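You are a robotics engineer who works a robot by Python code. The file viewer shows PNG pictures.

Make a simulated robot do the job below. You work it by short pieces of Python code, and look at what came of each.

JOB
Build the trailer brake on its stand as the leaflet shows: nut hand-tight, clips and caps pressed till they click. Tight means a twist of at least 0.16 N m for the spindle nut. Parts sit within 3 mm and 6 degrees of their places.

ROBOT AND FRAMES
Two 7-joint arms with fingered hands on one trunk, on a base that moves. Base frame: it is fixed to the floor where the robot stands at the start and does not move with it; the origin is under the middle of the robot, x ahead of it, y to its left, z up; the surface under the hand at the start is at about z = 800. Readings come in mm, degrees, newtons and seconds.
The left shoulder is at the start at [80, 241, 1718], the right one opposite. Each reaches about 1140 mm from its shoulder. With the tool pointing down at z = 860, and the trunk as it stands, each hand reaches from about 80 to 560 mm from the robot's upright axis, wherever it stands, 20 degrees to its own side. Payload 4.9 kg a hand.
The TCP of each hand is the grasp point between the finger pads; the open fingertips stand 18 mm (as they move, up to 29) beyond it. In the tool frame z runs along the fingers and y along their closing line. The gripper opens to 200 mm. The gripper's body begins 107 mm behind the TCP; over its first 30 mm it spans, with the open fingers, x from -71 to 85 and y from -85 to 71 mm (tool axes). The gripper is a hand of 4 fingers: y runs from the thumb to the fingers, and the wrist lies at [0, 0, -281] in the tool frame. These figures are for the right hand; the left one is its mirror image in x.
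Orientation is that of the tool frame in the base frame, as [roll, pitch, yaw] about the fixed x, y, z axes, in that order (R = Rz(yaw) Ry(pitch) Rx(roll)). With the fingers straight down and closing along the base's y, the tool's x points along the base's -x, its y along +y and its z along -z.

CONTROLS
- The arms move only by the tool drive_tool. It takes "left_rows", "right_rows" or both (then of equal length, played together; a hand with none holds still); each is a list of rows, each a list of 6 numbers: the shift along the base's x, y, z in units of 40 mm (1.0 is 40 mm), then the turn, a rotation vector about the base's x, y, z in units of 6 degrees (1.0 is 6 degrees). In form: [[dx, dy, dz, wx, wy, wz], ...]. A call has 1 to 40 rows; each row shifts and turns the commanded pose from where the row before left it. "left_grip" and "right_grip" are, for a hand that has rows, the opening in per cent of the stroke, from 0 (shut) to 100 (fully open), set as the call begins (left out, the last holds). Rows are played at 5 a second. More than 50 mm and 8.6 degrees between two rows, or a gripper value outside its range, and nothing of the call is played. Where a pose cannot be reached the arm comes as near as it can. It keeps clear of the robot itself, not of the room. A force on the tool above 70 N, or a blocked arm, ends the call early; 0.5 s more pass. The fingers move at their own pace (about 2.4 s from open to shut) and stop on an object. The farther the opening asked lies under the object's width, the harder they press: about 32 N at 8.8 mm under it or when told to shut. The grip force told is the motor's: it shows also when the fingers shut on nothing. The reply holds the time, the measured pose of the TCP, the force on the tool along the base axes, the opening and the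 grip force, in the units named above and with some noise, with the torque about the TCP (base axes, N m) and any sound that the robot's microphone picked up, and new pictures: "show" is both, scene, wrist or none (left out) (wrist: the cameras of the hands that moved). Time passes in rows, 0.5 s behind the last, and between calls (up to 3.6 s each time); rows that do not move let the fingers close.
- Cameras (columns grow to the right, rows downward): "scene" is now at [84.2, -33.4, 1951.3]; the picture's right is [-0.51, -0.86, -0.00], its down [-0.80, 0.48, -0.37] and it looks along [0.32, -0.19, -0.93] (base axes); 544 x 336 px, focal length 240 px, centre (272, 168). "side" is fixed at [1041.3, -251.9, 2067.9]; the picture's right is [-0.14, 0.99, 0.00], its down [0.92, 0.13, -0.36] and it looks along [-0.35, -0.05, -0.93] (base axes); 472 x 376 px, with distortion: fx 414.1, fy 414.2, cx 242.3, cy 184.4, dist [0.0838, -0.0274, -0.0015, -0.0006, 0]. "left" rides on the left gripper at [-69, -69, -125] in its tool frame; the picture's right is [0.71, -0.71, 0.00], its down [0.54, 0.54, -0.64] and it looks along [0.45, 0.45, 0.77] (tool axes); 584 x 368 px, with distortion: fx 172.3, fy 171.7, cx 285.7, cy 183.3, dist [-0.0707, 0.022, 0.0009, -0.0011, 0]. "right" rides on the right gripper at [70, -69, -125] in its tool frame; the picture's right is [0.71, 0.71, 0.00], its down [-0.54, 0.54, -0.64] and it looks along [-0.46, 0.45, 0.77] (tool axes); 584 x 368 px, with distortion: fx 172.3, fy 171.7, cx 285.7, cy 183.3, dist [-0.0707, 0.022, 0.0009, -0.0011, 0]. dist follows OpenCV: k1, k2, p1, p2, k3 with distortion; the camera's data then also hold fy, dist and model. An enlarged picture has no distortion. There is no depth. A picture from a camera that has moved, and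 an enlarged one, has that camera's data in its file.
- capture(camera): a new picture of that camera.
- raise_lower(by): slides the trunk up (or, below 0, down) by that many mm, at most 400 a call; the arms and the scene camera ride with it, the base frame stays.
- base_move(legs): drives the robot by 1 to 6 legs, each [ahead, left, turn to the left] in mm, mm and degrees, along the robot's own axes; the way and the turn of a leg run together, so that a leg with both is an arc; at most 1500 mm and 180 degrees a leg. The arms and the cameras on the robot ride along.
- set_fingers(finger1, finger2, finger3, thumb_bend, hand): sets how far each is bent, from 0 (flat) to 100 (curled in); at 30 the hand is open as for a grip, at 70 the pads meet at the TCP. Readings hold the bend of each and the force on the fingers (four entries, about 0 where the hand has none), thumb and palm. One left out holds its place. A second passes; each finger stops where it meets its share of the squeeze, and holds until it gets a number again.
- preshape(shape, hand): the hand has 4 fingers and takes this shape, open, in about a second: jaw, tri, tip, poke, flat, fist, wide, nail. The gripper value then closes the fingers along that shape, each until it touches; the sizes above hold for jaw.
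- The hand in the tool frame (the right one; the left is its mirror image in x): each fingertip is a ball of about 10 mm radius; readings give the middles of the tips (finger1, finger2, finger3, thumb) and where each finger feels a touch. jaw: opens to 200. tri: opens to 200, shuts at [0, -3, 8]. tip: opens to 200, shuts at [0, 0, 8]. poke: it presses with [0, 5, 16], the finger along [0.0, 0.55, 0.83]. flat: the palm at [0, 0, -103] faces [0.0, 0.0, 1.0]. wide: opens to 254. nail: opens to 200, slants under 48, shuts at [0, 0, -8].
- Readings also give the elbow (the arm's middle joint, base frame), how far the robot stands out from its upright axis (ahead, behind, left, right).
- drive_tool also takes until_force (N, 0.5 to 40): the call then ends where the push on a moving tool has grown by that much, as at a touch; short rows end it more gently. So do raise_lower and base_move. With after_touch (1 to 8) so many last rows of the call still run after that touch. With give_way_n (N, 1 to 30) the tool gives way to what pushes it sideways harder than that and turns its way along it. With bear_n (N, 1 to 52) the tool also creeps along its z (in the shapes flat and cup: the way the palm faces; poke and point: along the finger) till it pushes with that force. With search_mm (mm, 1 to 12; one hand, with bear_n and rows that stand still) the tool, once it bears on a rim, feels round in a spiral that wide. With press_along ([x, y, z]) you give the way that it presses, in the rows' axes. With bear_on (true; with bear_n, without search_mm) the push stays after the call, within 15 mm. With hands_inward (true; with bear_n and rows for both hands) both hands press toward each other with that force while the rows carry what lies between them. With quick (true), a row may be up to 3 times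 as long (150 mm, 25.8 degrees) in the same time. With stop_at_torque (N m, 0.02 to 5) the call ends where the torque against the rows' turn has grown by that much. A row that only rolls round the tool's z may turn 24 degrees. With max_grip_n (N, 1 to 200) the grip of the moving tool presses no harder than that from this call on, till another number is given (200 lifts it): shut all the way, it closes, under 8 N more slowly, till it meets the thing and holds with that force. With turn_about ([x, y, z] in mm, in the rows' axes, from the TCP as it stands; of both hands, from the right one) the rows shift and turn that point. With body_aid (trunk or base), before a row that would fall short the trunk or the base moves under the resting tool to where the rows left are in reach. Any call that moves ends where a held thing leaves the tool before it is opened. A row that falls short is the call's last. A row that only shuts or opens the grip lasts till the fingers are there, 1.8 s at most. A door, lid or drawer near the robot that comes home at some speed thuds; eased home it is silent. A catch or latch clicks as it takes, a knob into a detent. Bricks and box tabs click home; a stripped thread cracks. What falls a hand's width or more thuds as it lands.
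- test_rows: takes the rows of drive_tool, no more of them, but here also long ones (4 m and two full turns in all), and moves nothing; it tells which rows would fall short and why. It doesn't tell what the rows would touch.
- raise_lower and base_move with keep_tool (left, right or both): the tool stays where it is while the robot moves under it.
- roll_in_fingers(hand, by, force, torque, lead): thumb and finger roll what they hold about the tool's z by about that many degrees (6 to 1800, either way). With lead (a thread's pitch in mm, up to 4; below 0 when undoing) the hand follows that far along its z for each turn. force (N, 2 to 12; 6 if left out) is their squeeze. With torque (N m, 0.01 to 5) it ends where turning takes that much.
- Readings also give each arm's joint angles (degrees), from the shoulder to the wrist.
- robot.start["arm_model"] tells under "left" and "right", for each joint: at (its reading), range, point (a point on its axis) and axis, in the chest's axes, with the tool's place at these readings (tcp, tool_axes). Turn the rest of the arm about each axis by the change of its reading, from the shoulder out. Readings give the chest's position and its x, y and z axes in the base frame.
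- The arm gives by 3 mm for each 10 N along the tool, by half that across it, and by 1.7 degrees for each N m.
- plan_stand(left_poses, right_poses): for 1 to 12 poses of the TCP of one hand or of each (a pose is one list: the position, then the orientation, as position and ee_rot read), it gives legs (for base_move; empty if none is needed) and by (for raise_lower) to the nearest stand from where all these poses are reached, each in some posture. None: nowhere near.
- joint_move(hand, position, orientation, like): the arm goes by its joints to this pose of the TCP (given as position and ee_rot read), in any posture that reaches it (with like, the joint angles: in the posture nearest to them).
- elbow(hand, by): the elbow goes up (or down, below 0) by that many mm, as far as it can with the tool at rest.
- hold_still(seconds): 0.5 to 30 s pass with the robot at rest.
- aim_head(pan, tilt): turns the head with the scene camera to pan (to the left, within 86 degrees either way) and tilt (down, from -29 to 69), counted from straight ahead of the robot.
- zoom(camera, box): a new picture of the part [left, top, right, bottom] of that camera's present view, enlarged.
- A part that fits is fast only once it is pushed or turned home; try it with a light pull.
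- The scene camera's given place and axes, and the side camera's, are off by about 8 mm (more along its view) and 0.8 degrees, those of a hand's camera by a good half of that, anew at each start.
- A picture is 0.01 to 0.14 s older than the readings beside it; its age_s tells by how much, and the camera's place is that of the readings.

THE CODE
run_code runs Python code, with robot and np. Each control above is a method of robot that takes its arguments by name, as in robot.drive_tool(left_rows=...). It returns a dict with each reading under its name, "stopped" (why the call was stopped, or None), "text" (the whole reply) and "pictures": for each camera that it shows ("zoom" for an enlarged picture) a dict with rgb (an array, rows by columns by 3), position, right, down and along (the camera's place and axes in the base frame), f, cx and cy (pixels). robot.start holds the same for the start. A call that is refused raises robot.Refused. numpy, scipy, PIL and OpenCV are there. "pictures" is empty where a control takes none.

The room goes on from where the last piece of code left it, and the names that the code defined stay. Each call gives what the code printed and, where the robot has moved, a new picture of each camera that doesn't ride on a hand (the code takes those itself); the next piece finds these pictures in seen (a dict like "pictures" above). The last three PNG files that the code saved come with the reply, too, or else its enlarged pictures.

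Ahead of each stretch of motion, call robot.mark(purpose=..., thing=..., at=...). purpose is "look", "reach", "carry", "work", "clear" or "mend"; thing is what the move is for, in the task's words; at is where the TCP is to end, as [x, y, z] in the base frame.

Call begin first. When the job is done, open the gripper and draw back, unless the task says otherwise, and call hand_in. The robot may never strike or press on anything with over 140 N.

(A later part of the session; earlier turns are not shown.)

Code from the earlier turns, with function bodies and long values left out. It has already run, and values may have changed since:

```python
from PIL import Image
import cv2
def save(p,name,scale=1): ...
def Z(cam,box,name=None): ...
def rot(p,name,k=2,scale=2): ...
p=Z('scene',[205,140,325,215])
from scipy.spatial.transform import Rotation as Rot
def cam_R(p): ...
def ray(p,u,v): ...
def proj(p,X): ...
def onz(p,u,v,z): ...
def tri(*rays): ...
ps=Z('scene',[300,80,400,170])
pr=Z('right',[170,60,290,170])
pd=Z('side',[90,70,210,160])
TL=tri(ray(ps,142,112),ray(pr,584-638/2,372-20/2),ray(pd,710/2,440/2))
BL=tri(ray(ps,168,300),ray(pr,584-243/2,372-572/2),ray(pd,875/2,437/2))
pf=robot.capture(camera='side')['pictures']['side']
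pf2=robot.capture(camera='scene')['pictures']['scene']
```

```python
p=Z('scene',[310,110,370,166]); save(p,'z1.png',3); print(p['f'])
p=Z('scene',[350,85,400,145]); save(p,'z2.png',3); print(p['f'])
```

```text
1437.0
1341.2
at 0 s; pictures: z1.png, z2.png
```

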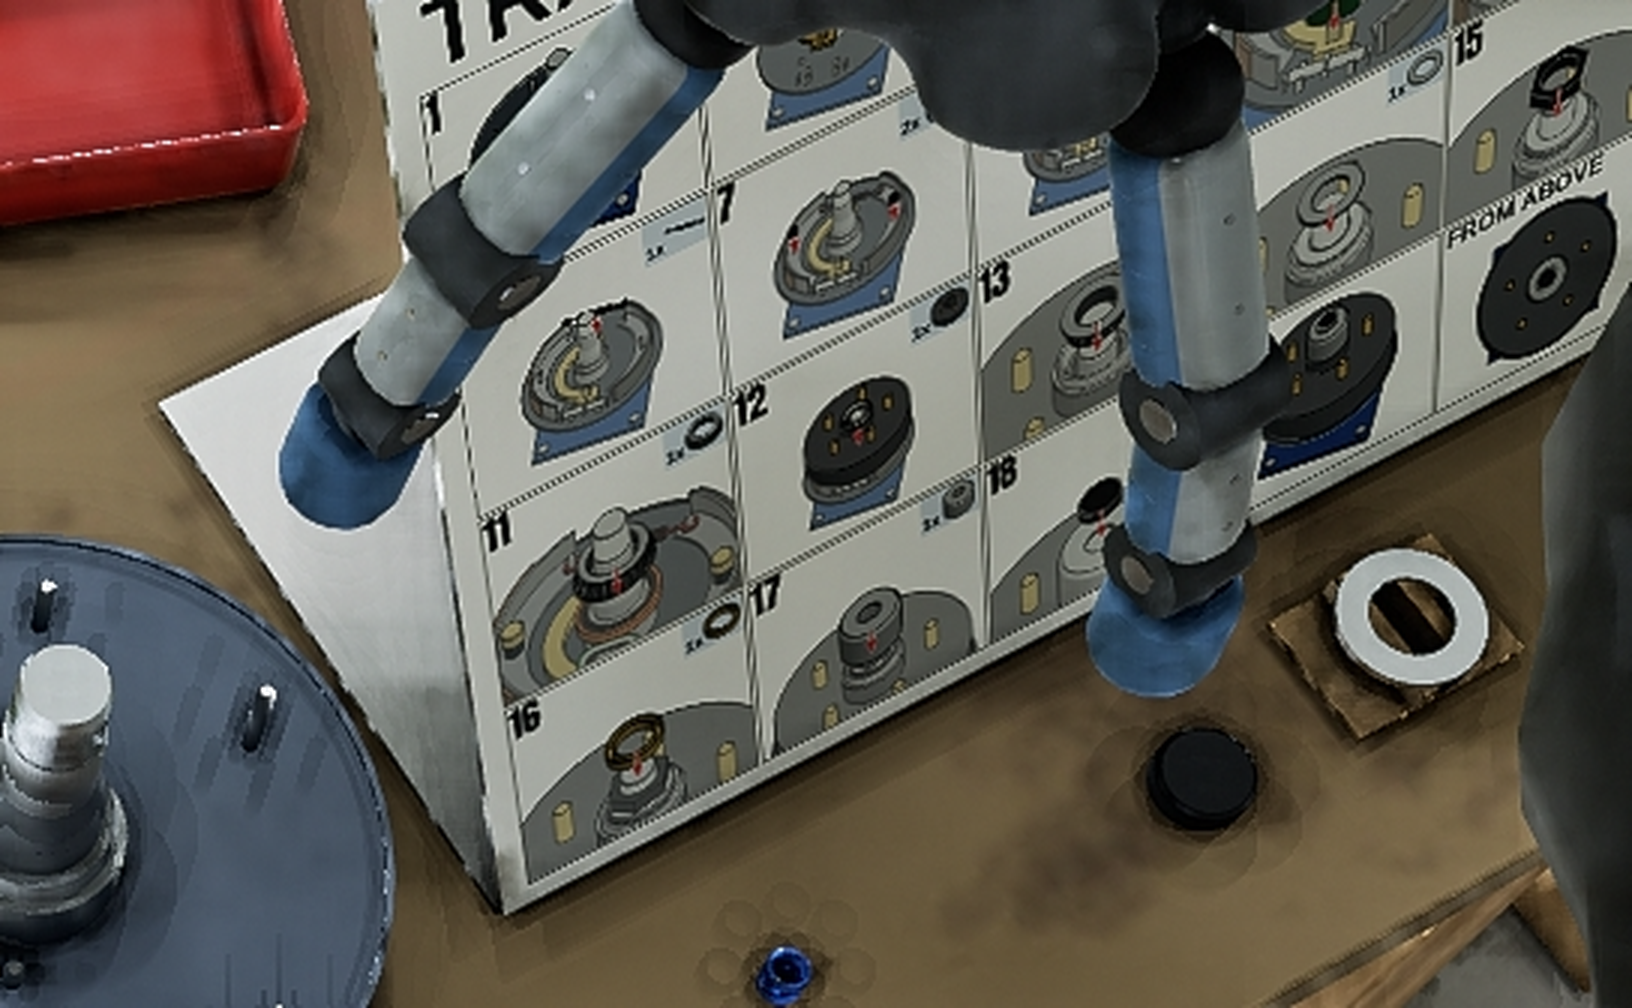

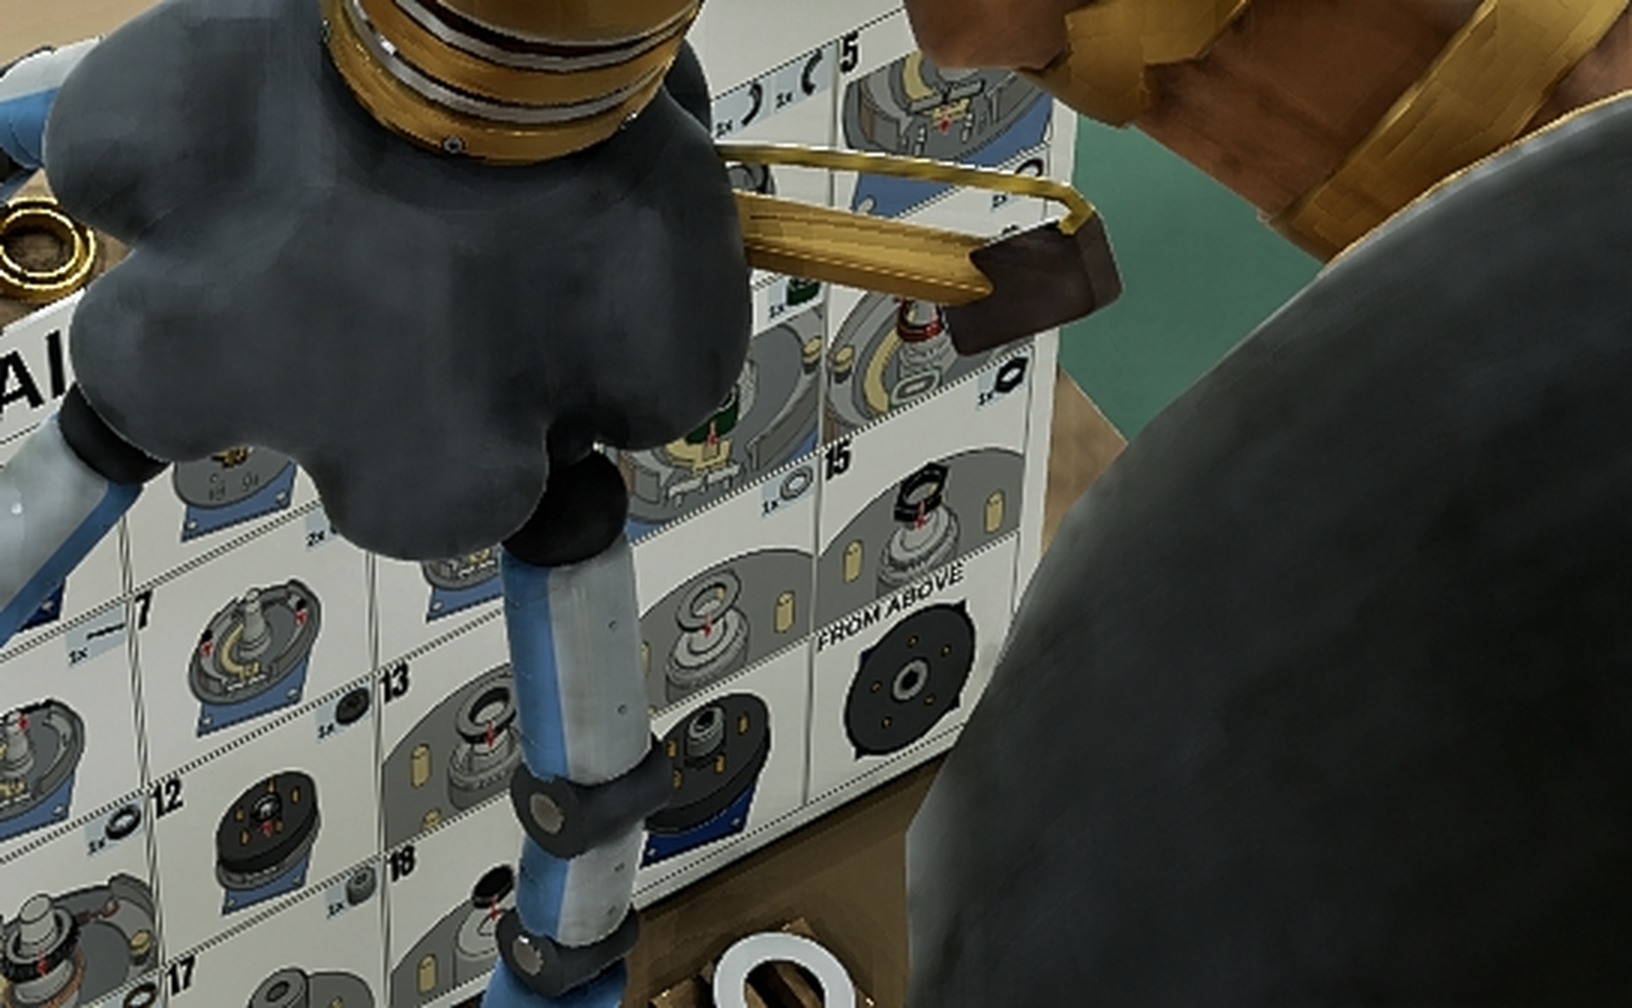

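```python
from PIL import ImageDraw, ImageFont
from scipy.optimize import least_squares
from scipy.ndimage import map_coordinates, gaussian_filter
np.set_printoptions(precision=2,suppress=True,linewidth=160)
CAL={c:np.zeros(6) for c in ['scene','side','left','right']}
SIZE={'scene':(544,336),'side':(472,376),'left':(584,368),'right':(584,368)}
def cor(p,cal=None):
    if p.get('_cor'): p=p['_raw']
    c=(cal or CAL)[p['cam']]
    R=cam_R(p).T
    U,_,Vt=np.linalg.svd(R); R=U@Vt
    q=dict(p); q['position']=np.array(p['position'])+R@c[:3]
    R2=R@Rot.from_rotvec(np.radians(c[3:])).as_matrix()
    q['right'],q['down'],q['along']=R2[:,0],R2[:,1],R2[:,2]; q['_cor']=True; q['_raw']=p
    return q
def cap(cam):
    r=robot.capture(camera=cam); p=dict(r['pictures'][cam]); p['cam']=cam; return p
def look(cam,X,zoom=6,full=None):
    f=full or cap(cam); u,v=proj(cor(f),X)[0]; W,H=SIZE[cam]
    w,h=W/zoom/2,H/zoom/2
    u=min(max(u,w),W-w); v=min(max(v,h),H-h)
    r=robot.zoom(camera=cam,box=[float(u-w),float(v-h),float(u+w),float(v+h)]); p=dict(r['pictures']['zoom']); p['cam']=cam
    return p
try: FONT=ImageFont.truetype('DejaVuSans.ttf',13)
except Exception: FONT=ImageFont.load_default()
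def ortho_arr(p,C,half,n):
    q=cor(p); s=np.linspace(half,-half,n)
    gx,gy=np.meshgrid(C[0]+s,C[1]+s,indexing='ij')
    uv=proj(q,np.stack([gx.ravel(),gy.ravel(),np.full(n*n,C[2])],1)).astype(np.float32)
    return cv2.remap(p['rgb'],uv[:,0].reshape(n,n),uv[:,1].reshape(n,n),cv2.INTER_CUBIC)
def ortho(p,C,half,n=600,step=None,marks=(),circles=(),gamma=1.0,label=''):
    a=ortho_arr(p,C,half,n)
    if gamma!=1: a=(255*(a/255.)**gamma).astype(np.uint8)
    im=Image.fromarray(a); d=ImageDraw.Draw(im,'RGBA'); k=(n-1)/(2*half)
    step=step or (5 if half<=25 else 10 if half<=70 else 20 if half<=150 else 50)
    for x in np.arange(np.ceil((C[0]-half)/step)*step,C[0]+half,step):
        r=(C[0]+half-x)*k; d.line([0,r,n,r],fill=(0,255,255,45)); d.text((2,r-7),'%g'%x,fill=(255,255,0,255),font=FONT)
    for y in np.arange(np.ceil((C[1]-half)/step)*step,C[1]+half,step):
        c=(C[1]+half-y)*k; d.line([c,0,c,n],fill=(0,255,255,45)); d.text((c-14,n-15),'%g'%y,fill=(255,255,0,255),font=FONT)
    q=cor(p)
    def topx(X):
        o=q['position']; X=np.atleast_2d(np.array(X,float)); t=(C[2]-o[2])/(X[:,2]-o[2]); Y=o+(X-o)*t[:,None]
        return np.stack([(C[1]+half-Y[:,1])*k,(C[0]+half-Y[:,0])*k],1)
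    for m in marks:
        c,r=topx(m)[0]; d.line([c-5,r,c+5,r],fill=(255,0,255,255)); d.line([c,r-5,c,r+5],fill=(255,0,255,255))
    for cc,rr in circles:
        for c,r in topx(circ(cc,rr,48)): d.ellipse([c-1,r-1,c+1,r+1],fill=(255,0,255,255))
    d.text((40,2),'%s z=%.1f %s'%(p['cam'],C[2],label),fill=(255,255,255,255),font=FONT)
    return im
def circ(c,r,n=64):
    t=np.linspace(0,2*np.pi,n,endpoint=False); return np.array(c,float)+np.stack([r*np.cos(t),r*np.sin(t),0*t],1)
def sheet(ims,name,cols=2):
    w=max(i.width for i in ims);h=max(i.height for i in ims);rows=-(-len(ims)//cols)
    S=Image.new('RGB',(w*cols,h*rows))
    for k,i in enumerate(ims): S.paste(i,((k%cols)*w,(k//cols)*h))
    S.save(name)
F0={c:cap(c) for c in CAL}
for i in range(3):
    p=cap('left'); print(p['position'],np.array(p['along'])*1000)
ST=np.array([400,-370,850.])
P0={c:look(c,ST,5 if c in('scene','side') else 3.5,F0[c]) for c in CAL}
sheet([ortho(P0[c],ST,140,700) for c in CAL],'z1.png')
```

```text
[ 649.9 -161.8 1298. ] [-456.3  455.8 -764.2]
[ 649.9 -161.8 1298. ] [-456.3  455.8 -764.2]
[ 649.9 -161.8 1298. ] [-456.3  455.8 -764.2]
at 0 s; pictures: z1.png
```

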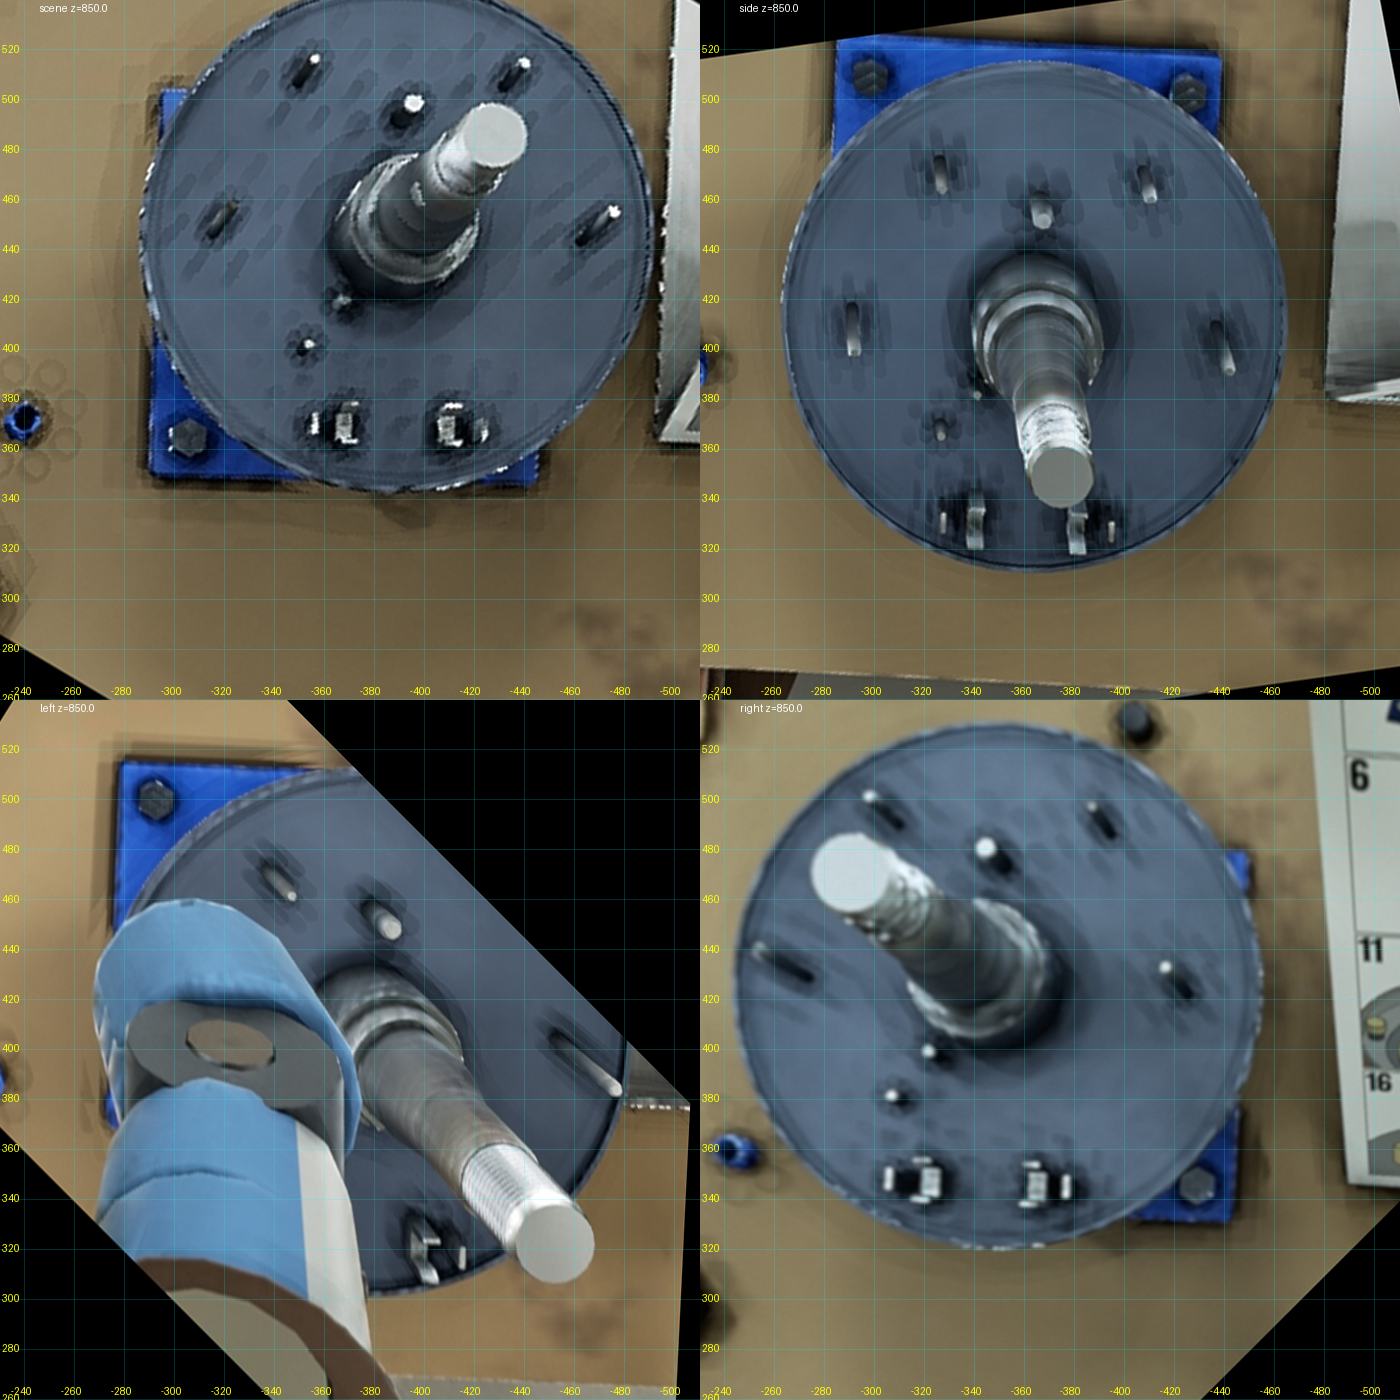

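```python
OBS=[]  # (name, picture meta, u, v, sigma_mm)
def meta(p): return {k:v for k,v in p.items() if k!='rgb'}
LAST={}
def osheet(items,name,n=700,cols=2,**kw):
    # items: (p,C,half)
    LAST[name]=(items,n,cols,{c:CAL[c].copy() for c in CAL})
    sheet([ortho(p,np.array(C,float),h,n,**kw) for p,C,h in items],name,cols)
def spx(name,u,v):
    items,n,cols,cal=LAST[name]; k=int(v//n)*cols+int(u//n); p,C,h=items[k]
    X=np.array([C[0]+h-(v%n)*2*h/(n-1),C[1]+h-(u%n)*2*h/(n-1),C[2]])
    return p,X,proj(cor(p,cal),X)[0]
def ob(name,lm,pts,sig=0.5):
    for u,v in pts:
        p,X,uv=spx(name,u,v); OBS.append((lm,meta(p),uv[0],uv[1],sig))
def stri(name,pts):
    rs=[]
    for u,v in pts:
        p,X,uv=spx(name,u,v); rs.append(ray(cor(p),*uv))
    return tri(*rs)
LAST['a']=([(P0[c],ST,140) for c in CAL],700,2,{c:CAL[c].copy() for c in CAL})
ob('a','sp_top',[(495,135),(1061,474),(555,1243),(853,873)])
ob('a','piv_top',[(414,103),(1044,220),(391,928),(985,847)])
ob('a','FL_top',[(314,58),(942,187),(291,896),(869,796)])
ob('a','FR_top',[(524,63),(1150,197),(1092,806)])
ob('a','HR_top',[(614,211),(1229,369),(617,1089),(1165,967)])
ob('a','HL_top',[(854,350),(760,947)])
ob('a','s1_top',[(309,344),(941,435),(891,1095)])
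ob('a','s2_top',[(342,301),(977,395),(928,1051)])
ob('a','boltFL',[(870,75),(156,799)])
C1=[660,-160,810.]
P1={c:look(c,C1,4 if c in('scene','side') else 3,F0[c]) for c in CAL}
osheet([(P1[c],C1,190) for c in CAL],'z1.png')
C2=[420,-40,810.]
P2={c:look(c,C2,3 if c in('scene','side') else 3,F0[c]) for c in CAL}
osheet([(P2[c],C2,240) for c in CAL],'z2.png')
```

```text
at 0 s; pictures: z1.png, z2.png
```

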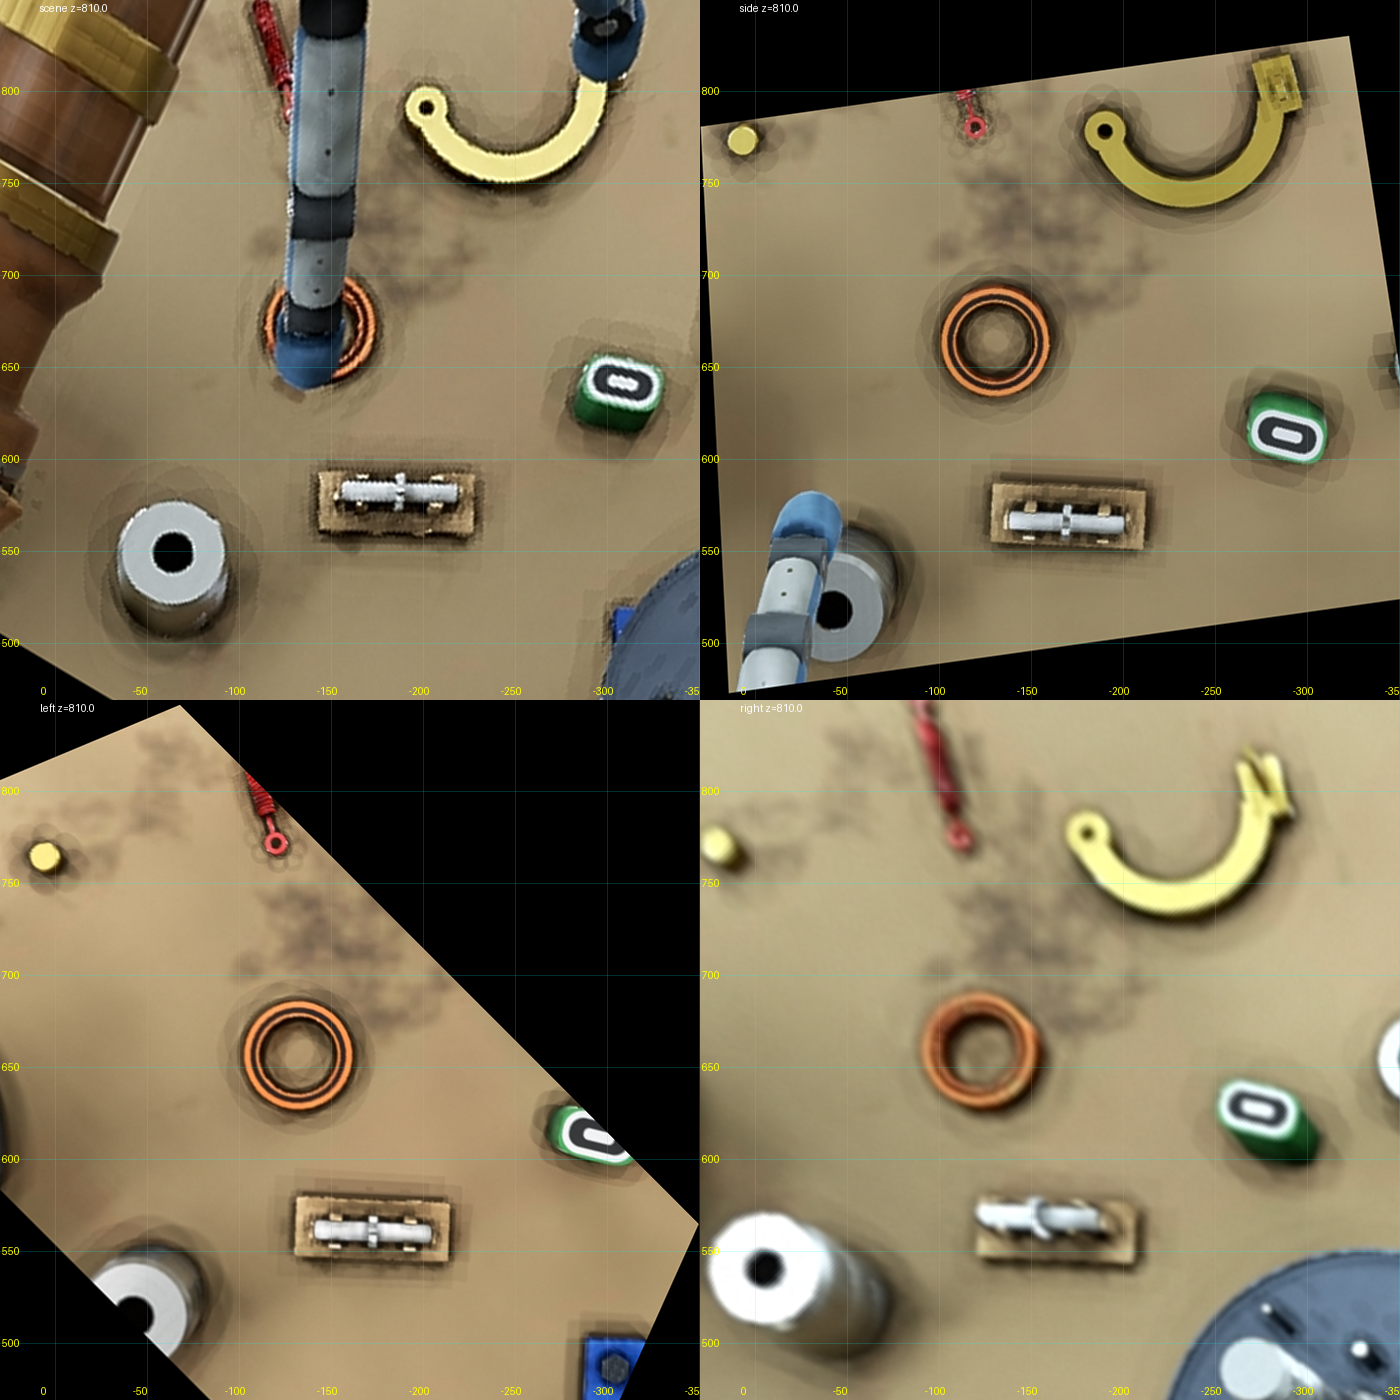

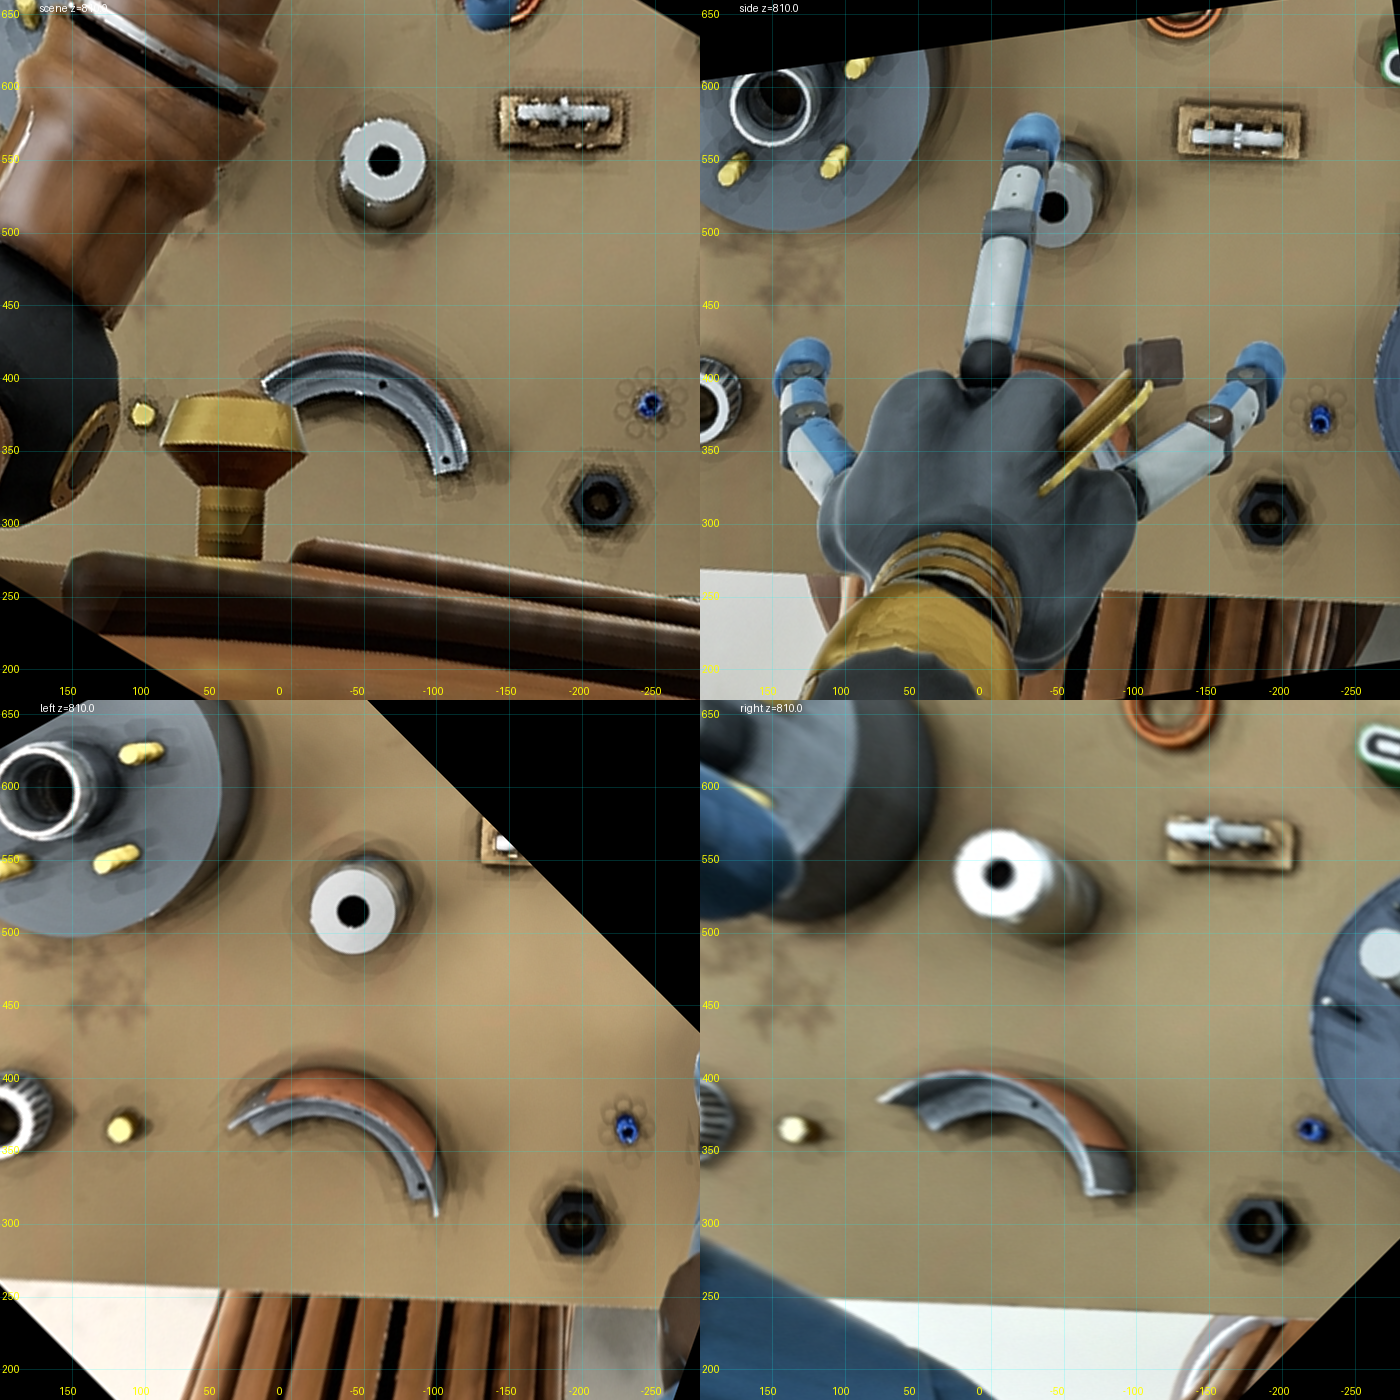

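```python
n='z1.png'
ob(n,'lever_hole',[(426,107),(1105,131),(1087,832)],0.7)
ob(n,'spr_eye1',[(975,127),(276,843),(959,835)],0.7)
ob(n,'gold1',[(743,140),(44,856),(716,844)],0.7)
ob(n,'seal',[(995,341),(298,1055),(978,1049),(321,329)],0.8)
ob(n,'magnet',[(622,382),(1287,435),(1259,1108),(595,1136)],0.7)
ob(n,'adj',[(400,491),(1067,522),(373,1232),(1038,1216)],1.0)
ob(n,'gcap',[(173,552),(833,610),(765,1268)],0.6)
n='z2.png'
ob(n,'gcap',[(353,911)],0.6)
ob(n,'gold2',[(143,413),(120,1130),(793,1129)],0.9)
ob(n,'shoeA_mid',[(383,385),(1035,1104)],0.9)
ob(n,'shoeA_end',[(446,460),(421,1186)],0.9)
ob(n,'nut',[(600,502),(1268,516),(576,1226),(1257,1226)],1.2)
ob(n,'blue1',[(651,403),(1320,422),(628,1133),(1309,1128)],1.2)
ob(n,'hub',[(771,105),(38,790)],1.0)
C1=[720,-500,810.]
P1={c:look(c,C1,3.5 if c in('scene','side') else 3,F0[c]) for c in ['scene','side','right']}
C2=[320,-660,810.]
P2={c:look(c,C2,3.5 if c in('scene','side') else 3,F0[c]) for c in ['scene','side','right']}
osheet([(P1[c],C1,170) for c in P1]+[(P2[c],C2,170) for c in P2],'z1.png',n=560,cols=3)
def tool(r,h):
    return np.array(r[h+'_position'],float),Rot.from_euler('xyz',r[h+'_ee_rot'],degrees=True).as_matrix()
def tips(r,h):
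    t,R=tool(r,h); return t+np.array(r[h+'_fingertips'])@R.T
print(tips(robot.start,'left')); print(tips(robot.start,'right'))
TLs=tips(robot.start,'left');TRs=tips(robot.start,'right')
it=[]
for c,X in [('scene',TLs[3]),('scene',TRs[1]),('scene',TRs[0]),('side',TLs[3]),('side',TLs[0]),('side',TLs[1]),('side',TRs[1]),('side',TRs[2]),('side',TRs[3])]:
    it.append((look(c,X,6,F0[c]),X,40))
osheet(it,'z2.png',n=450,cols=3)
```

```text
[[ 691.59  -91.38 1165.81]
 [ 581.68   18.51 1166.09]
 [ 472.19  -91.29 1164.89]
 [ 581.09 -202.19 1165.71]]
[[ 243.99 -469.18 1203.99]
 [ 353.29 -359.19 1204.39]
 [ 461.78 -468.5  1203.41]
 [ 353.48 -579.49 1204.61]]
at 0 s; pictures: z1.png, z2.png
```

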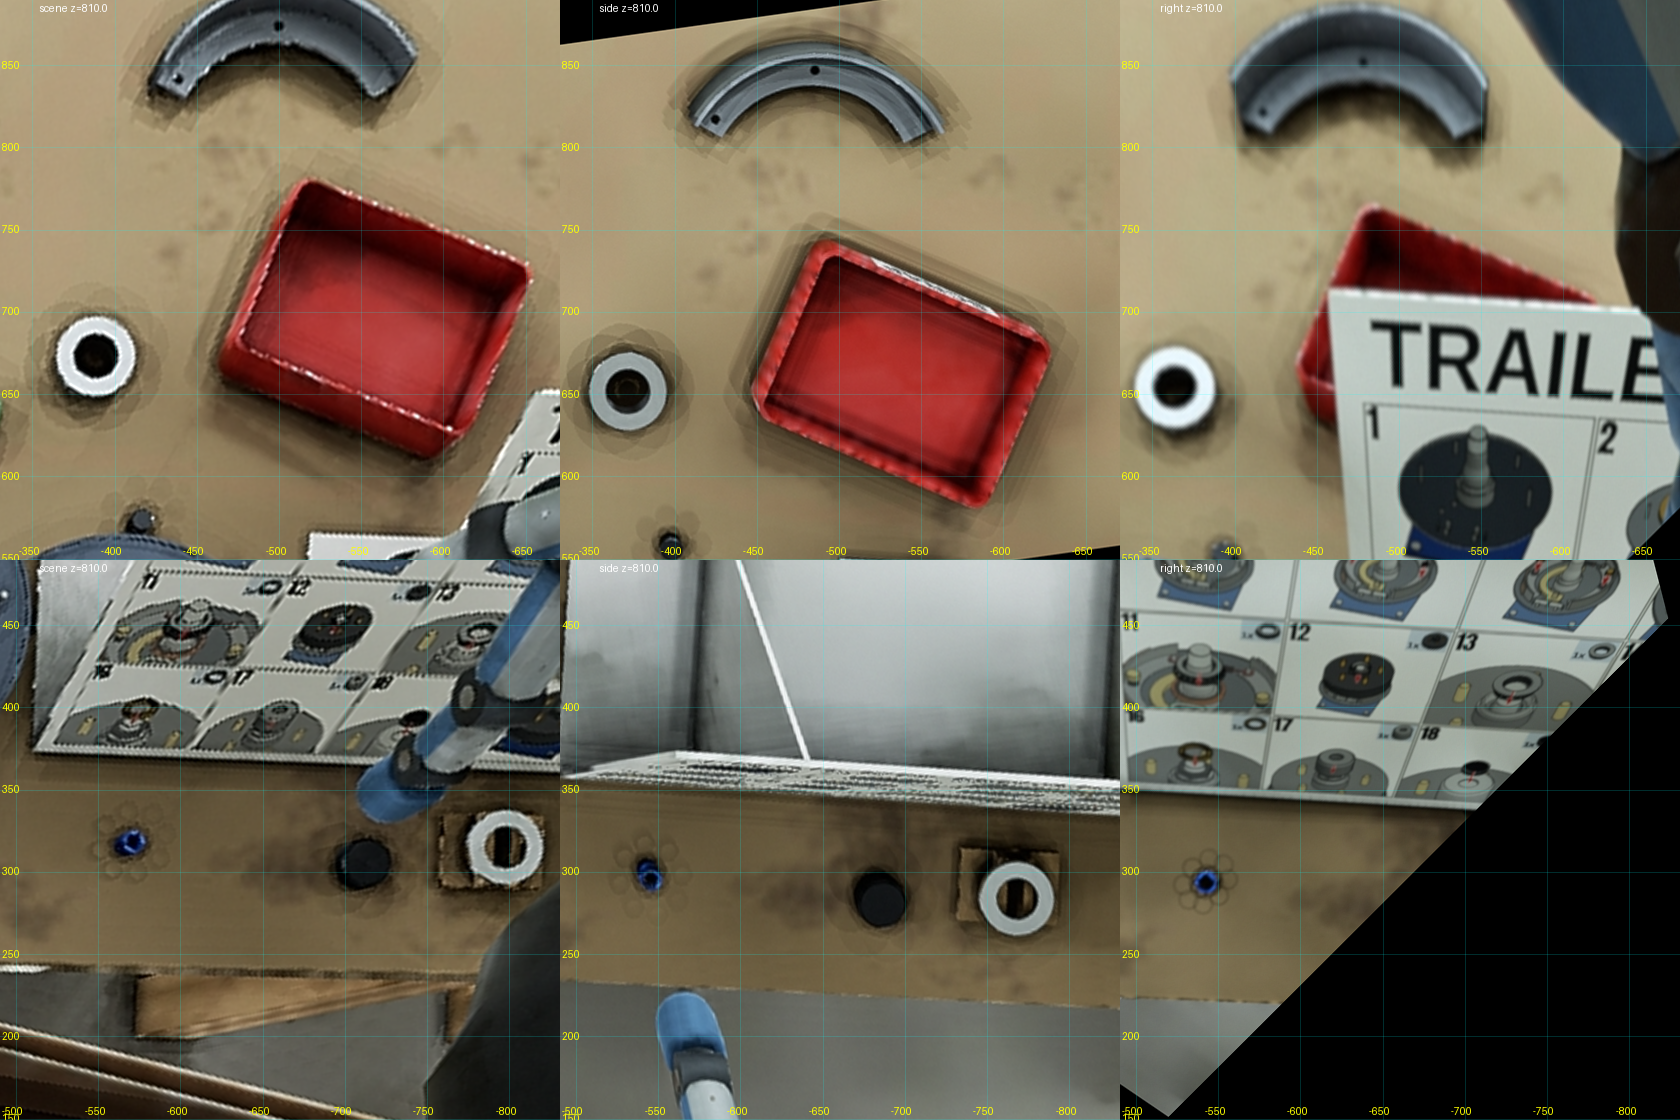

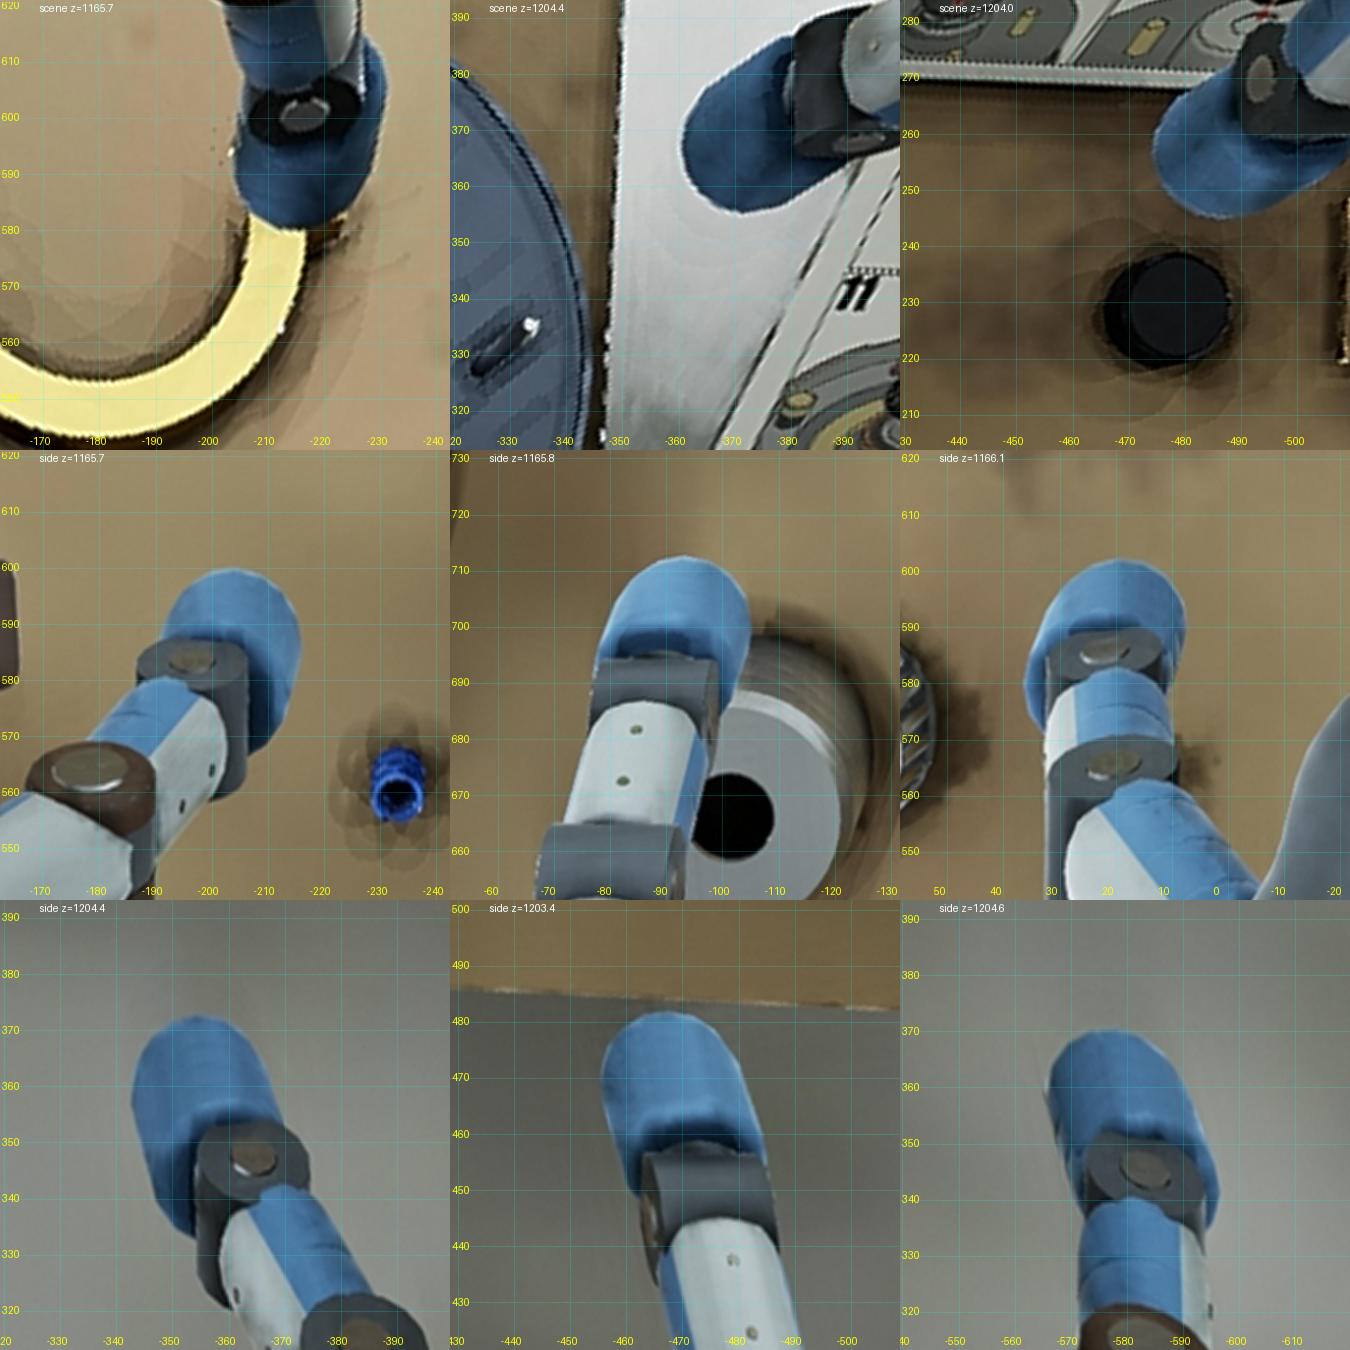

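```python
n='z1.png'
ob(n,'shoeB_mid',[(279,26),(814,70),(1363,62)],0.8)
ob(n,'shoeB_end',[(178,78),(715,119),(1263,112)],0.8)
ob(n,'obear',[(96,355),(628,391),(1175,387)],0.8)
ob(n,'blue2',[(133,842),(651,879),(1206,883)],1.0)
ob(n,'plug',[(365,863),(881,902)],1.0)
ob(n,'washer',[(505,847),(1016,899)],0.7)
ob(n,'leafTL',[(537,391),(676,752),(1328,289)],2)
KNOWN={}
n='z2.png'
for nm,X,pt in [('TL3',TLs[3],(298,167)),('TR1',TRs[1],(746,148)),('TR0',TRs[0],(1219,153)),('TL3',TLs[3],(232,637)),('TL0',TLs[0],(683,624)),('TL1',TLs[1],(1118,627)),('TR1',TRs[1],(199,1085)),('TR2',TRs[2],(669,1080)),('TR3',TRs[3],(1113,1098))]:
    KNOWN[nm]=X; ob(n,nm,[pt],1.2)
def BA(verbose=True,extra=None):
    cams=list(CAL); names=sorted({o[0] for o in OBS}-set(KNOWN))
    names=[m for m in names if sum(o[0]==m for o in OBS)>1]
    obs=[o for o in OBS if o[0] in names or o[0] in KNOWN]
    X0=[tri(*[ray(cor(o[1]),o[2],o[3]) for o in obs if o[0]==m])[0] for m in names]
    pre=[]
    for o in obs:
        p=o[1]; R=cam_R(p).T; U,_,Vt=np.linalg.svd(R); R=U@Vt
        pos,d=ray(p,o[2],o[3]); pre.append((cams.index(p['cam']),pos,R,R.T@d))
    ci=np.array([a[0] for a in pre]);pos=np.array([a[1] for a in pre]);Rs=np.array([a[2] for a in pre]);dc=np.array([a[3] for a in pre]);sg=np.array([o[4] for o in obs])
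    idx=np.array([names.index(o[0]) if o[0] in names else -1 for o in obs]); KX=np.array([KNOWN.get(o[0],np.zeros(3)) for o in obs])
    pri=np.array([[6,6,10,.6,.6,.6],[6,6,10,.6,.6,.6],[3,3,5,.35,.35,.35],[3,3,5,.35,.35,.35]])
    def geo(x):
        c=x[:24].reshape(4,6);L=x[24:].reshape(-1,3)
        X=np.where(idx[:,None]>=0,L[idx],KX)
        dR=Rot.from_rotvec(np.radians(c[:,3:])).as_matrix()
        o=pos+np.einsum('nij,nj->ni',Rs,c[ci,:3]); d=np.einsum('nij,njk,nk->ni',Rs,dR[ci],dc)
        return np.cross(X-o,d)
    def res(x):
        r=[(geo(x)/sg[:,None]).ravel(),(x[:24].reshape(4,6)/pri).ravel()]
        if extra: r.append(np.array(extra(dict(zip(names,x[24:].reshape(-1,3))))))
        return np.concatenate(r)
    s=least_squares(res,np.concatenate([np.ravel([CAL[c] for c in cams]),np.ravel(X0)]),loss='soft_l1',f_scale=2)
    for i,c in enumerate(cams): CAL[c]=s.x[6*i:6*i+6].copy()
    LM=dict(zip(names,s.x[24:].reshape(-1,3))); e=np.linalg.norm(geo(s.x),axis=1)
    cov=np.linalg.inv(s.jac.T@s.jac); sd=np.sqrt(np.diag(cov))
    for i,c in enumerate(cams): print(c,CAL[c],'sd',sd[6*i:6*i+6])
    if verbose:
        for k,m in enumerate(names+list(KNOWN)):
            print(m,LM.get(m,KNOWN.get(m)),sd[24+3*k:27+3*k] if m in LM else '',' '.join('%s%.1f'%(o[1]['cam'][:2],ee) for o,ee in zip(obs,e) if o[0]==m))
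    print('rms',np.sqrt(np.mean(e**2)))
    return LM
LM=BA()
ims=[];TP={}
for h,T in [('left',TLs),('right',TRs)]:
    for i in range(4):
        p=look(h,T[i],4,F0[h]); TP[h,i]=p; im=Image.fromarray(p['rgb']); d=ImageDraw.Draw(im)
        q=cor(p); v=T[i]-q['position']; D=np.linalg.norm(v); v/=D; a=np.cross(v,[0,0,1.]);a/=np.linalg.norm(a);b=np.cross(v,a)
        for t in np.linspace(0,6.28,40):
            u,w=proj(q,T[i]+12*(a*np.cos(t)+b*np.sin(t)))[0]; d.ellipse([u-1,w-1,u+1,w+1],fill=(255,0,255))
        ims.append(im)
sheet(ims,'z1.png',cols=2)
```

```text
scene [-7.77  0.77 -5.01 -0.91  0.03  0.86] sd [2.75 3.2  2.08 0.2  0.16 0.14]
side [ 2.09 -5.53  0.37  0.03 -0.04 -0.47] sd [3.49 3.79 2.3  0.21 0.19 0.11]
left [ 0.19  2.88 -1.92 -0.08 -0.22 -0.1 ] sd [1.73 1.54 1.55 0.21 0.19 0.15]
right [-2.19  2.68  2.76  0.38 -0.11 -0.25] sd [1.22 1.68 1.25 0.19 0.15 0.17]
FL_top [ 481.45 -324.78  899.41] [1.14 0.99 1.88] sc0.1 si0.3 le0.4 ri0.2
FR_top [ 478.38 -404.62  899.08] [1.16 1.04 1.92] sc0.1 si0.0 ri0.1
HL_top [ 423.97 -291.2   908.9 ] [1.18 1.04 1.96] si0.5 ri0.5
HR_top [ 418.   -433.81  909.82] [1.14 1.06 1.87] sc0.2 si0.1 le0.3 ri0.6
adj [ 562.87 -169.78  824.  ] [1.46 1.24 2.49] sc0.2 si0.6 le0.3 ri0.9
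blue1 [ 366.8  -227.41  818.59] [1.51 1.34 2.51] sc0.3 si0.3 le0.5 ri0.5
blue2 [ 296.95 -545.02  820.36] [1.59 1.6  2.97] sc0.2 si0.1 ri0.2
boltFL [ 489.16 -299.69  818.66] [1.74 1.29 3.63] si0.1 le0.1
gcap [524.09 -47.75 845.38] [1.42 1.23 2.27] sc0.2 si0.2 ri0.1 le0.0
gold1 [765.4    8.57 814.11] [1.71 1.52 2.94] si0.5 le0.2 ri0.7
gold2 [366.19 119.48 815.46] [1.72 1.75 2.69] sc0.6 le0.1 ri0.5
hub [605.42 127.85 885.52] [1.93 2.4  4.4 ] si0.9 le0.9
leafTL [ 505.34 -497.9  1069.47] [1.61 1.51 2.58] sc0.7 si0.5 ri0.7
lever_hole [ 772.44 -188.13  814.78] [1.59 1.26 2.69] sc0.4 si0.2 ri0.2
magnet [ 614.59 -287.47  831.63] [1.37 1.16 2.35] sc0.3 si0.7 ri0.9 le1.5
nut [ 301.03 -192.06  816.16] [1.58 1.41 2.55] sc0.4 si0.1 le0.6 ri0.4
obear [ 649.36 -369.48  820.06] [1.47 1.25 2.51] sc0.5 si0.2 ri0.4
piv_top [ 466.21 -364.3   892.73] [1.16 1.03 1.9 ] sc0.4 si0.2 le0.5 ri0.4
plug [ 282.76 -684.84  817.59] [1.82 2.07 3.27] sc0.1 si0.1
s1_top [ 377.41 -325.93  883.86] [1.21 1.08 1.98] sc0.3 si0.1 ri0.2
s2_top [ 393.61 -339.44  884.03] [1.2  1.07 1.98] sc0.5 si0.4 ri0.3
seal [ 656.98 -129.52  812.81] [1.52 1.26 2.6 ] si0.4 le0.2 ri0.7 sc1.4
shoeA_end [330.43 -87.19 818.96] [1.62 1.45 2.7 ] sc0.0 le0.0
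shoeA_mid [382.42 -44.97 818.31] [1.62 1.59 2.75] sc0.1 ri0.1
shoeB_end [ 814.05 -420.87  818.75] [1.63 1.38 2.84] sc0.6 si0.3 ri0.4
shoeB_mid [ 843.87 -480.69  819.01] [1.68 1.48 2.94] sc0.1 si0.2 ri0.0
sp_top [ 420.83 -362.62  986.82] [0.97 0.87 1.61] sc0.1 si0.5 le0.3 ri0.2
spr_eye1 [ 773.21 -117.56  811.59] [1.63 1.32 2.8 ] si0.1 le0.2 ri0.2
washer [ 289.67 -763.5   824.89] [1.78 2.08 3.04] sc0.1 si0.1
TL3 [ 581.09 -202.19 1165.71]  sc2.1 si1.8
TR1 [ 353.29 -359.19 1204.39]  sc2.3 si2.1
TR0 [ 243.99 -469.18 1203.99]  sc0.8
TL0 [ 691.59  -91.38 1165.81]  si0.8
TL1 [ 581.68   18.51 1166.09]  si1.8
TR2 [ 461.78 -468.5  1203.41]  si2.2
TR3 [ 353.48 -579.49 1204.61]  si0.6
rms 0.6717692759836129
at 0 s; pictures: z1.png
```

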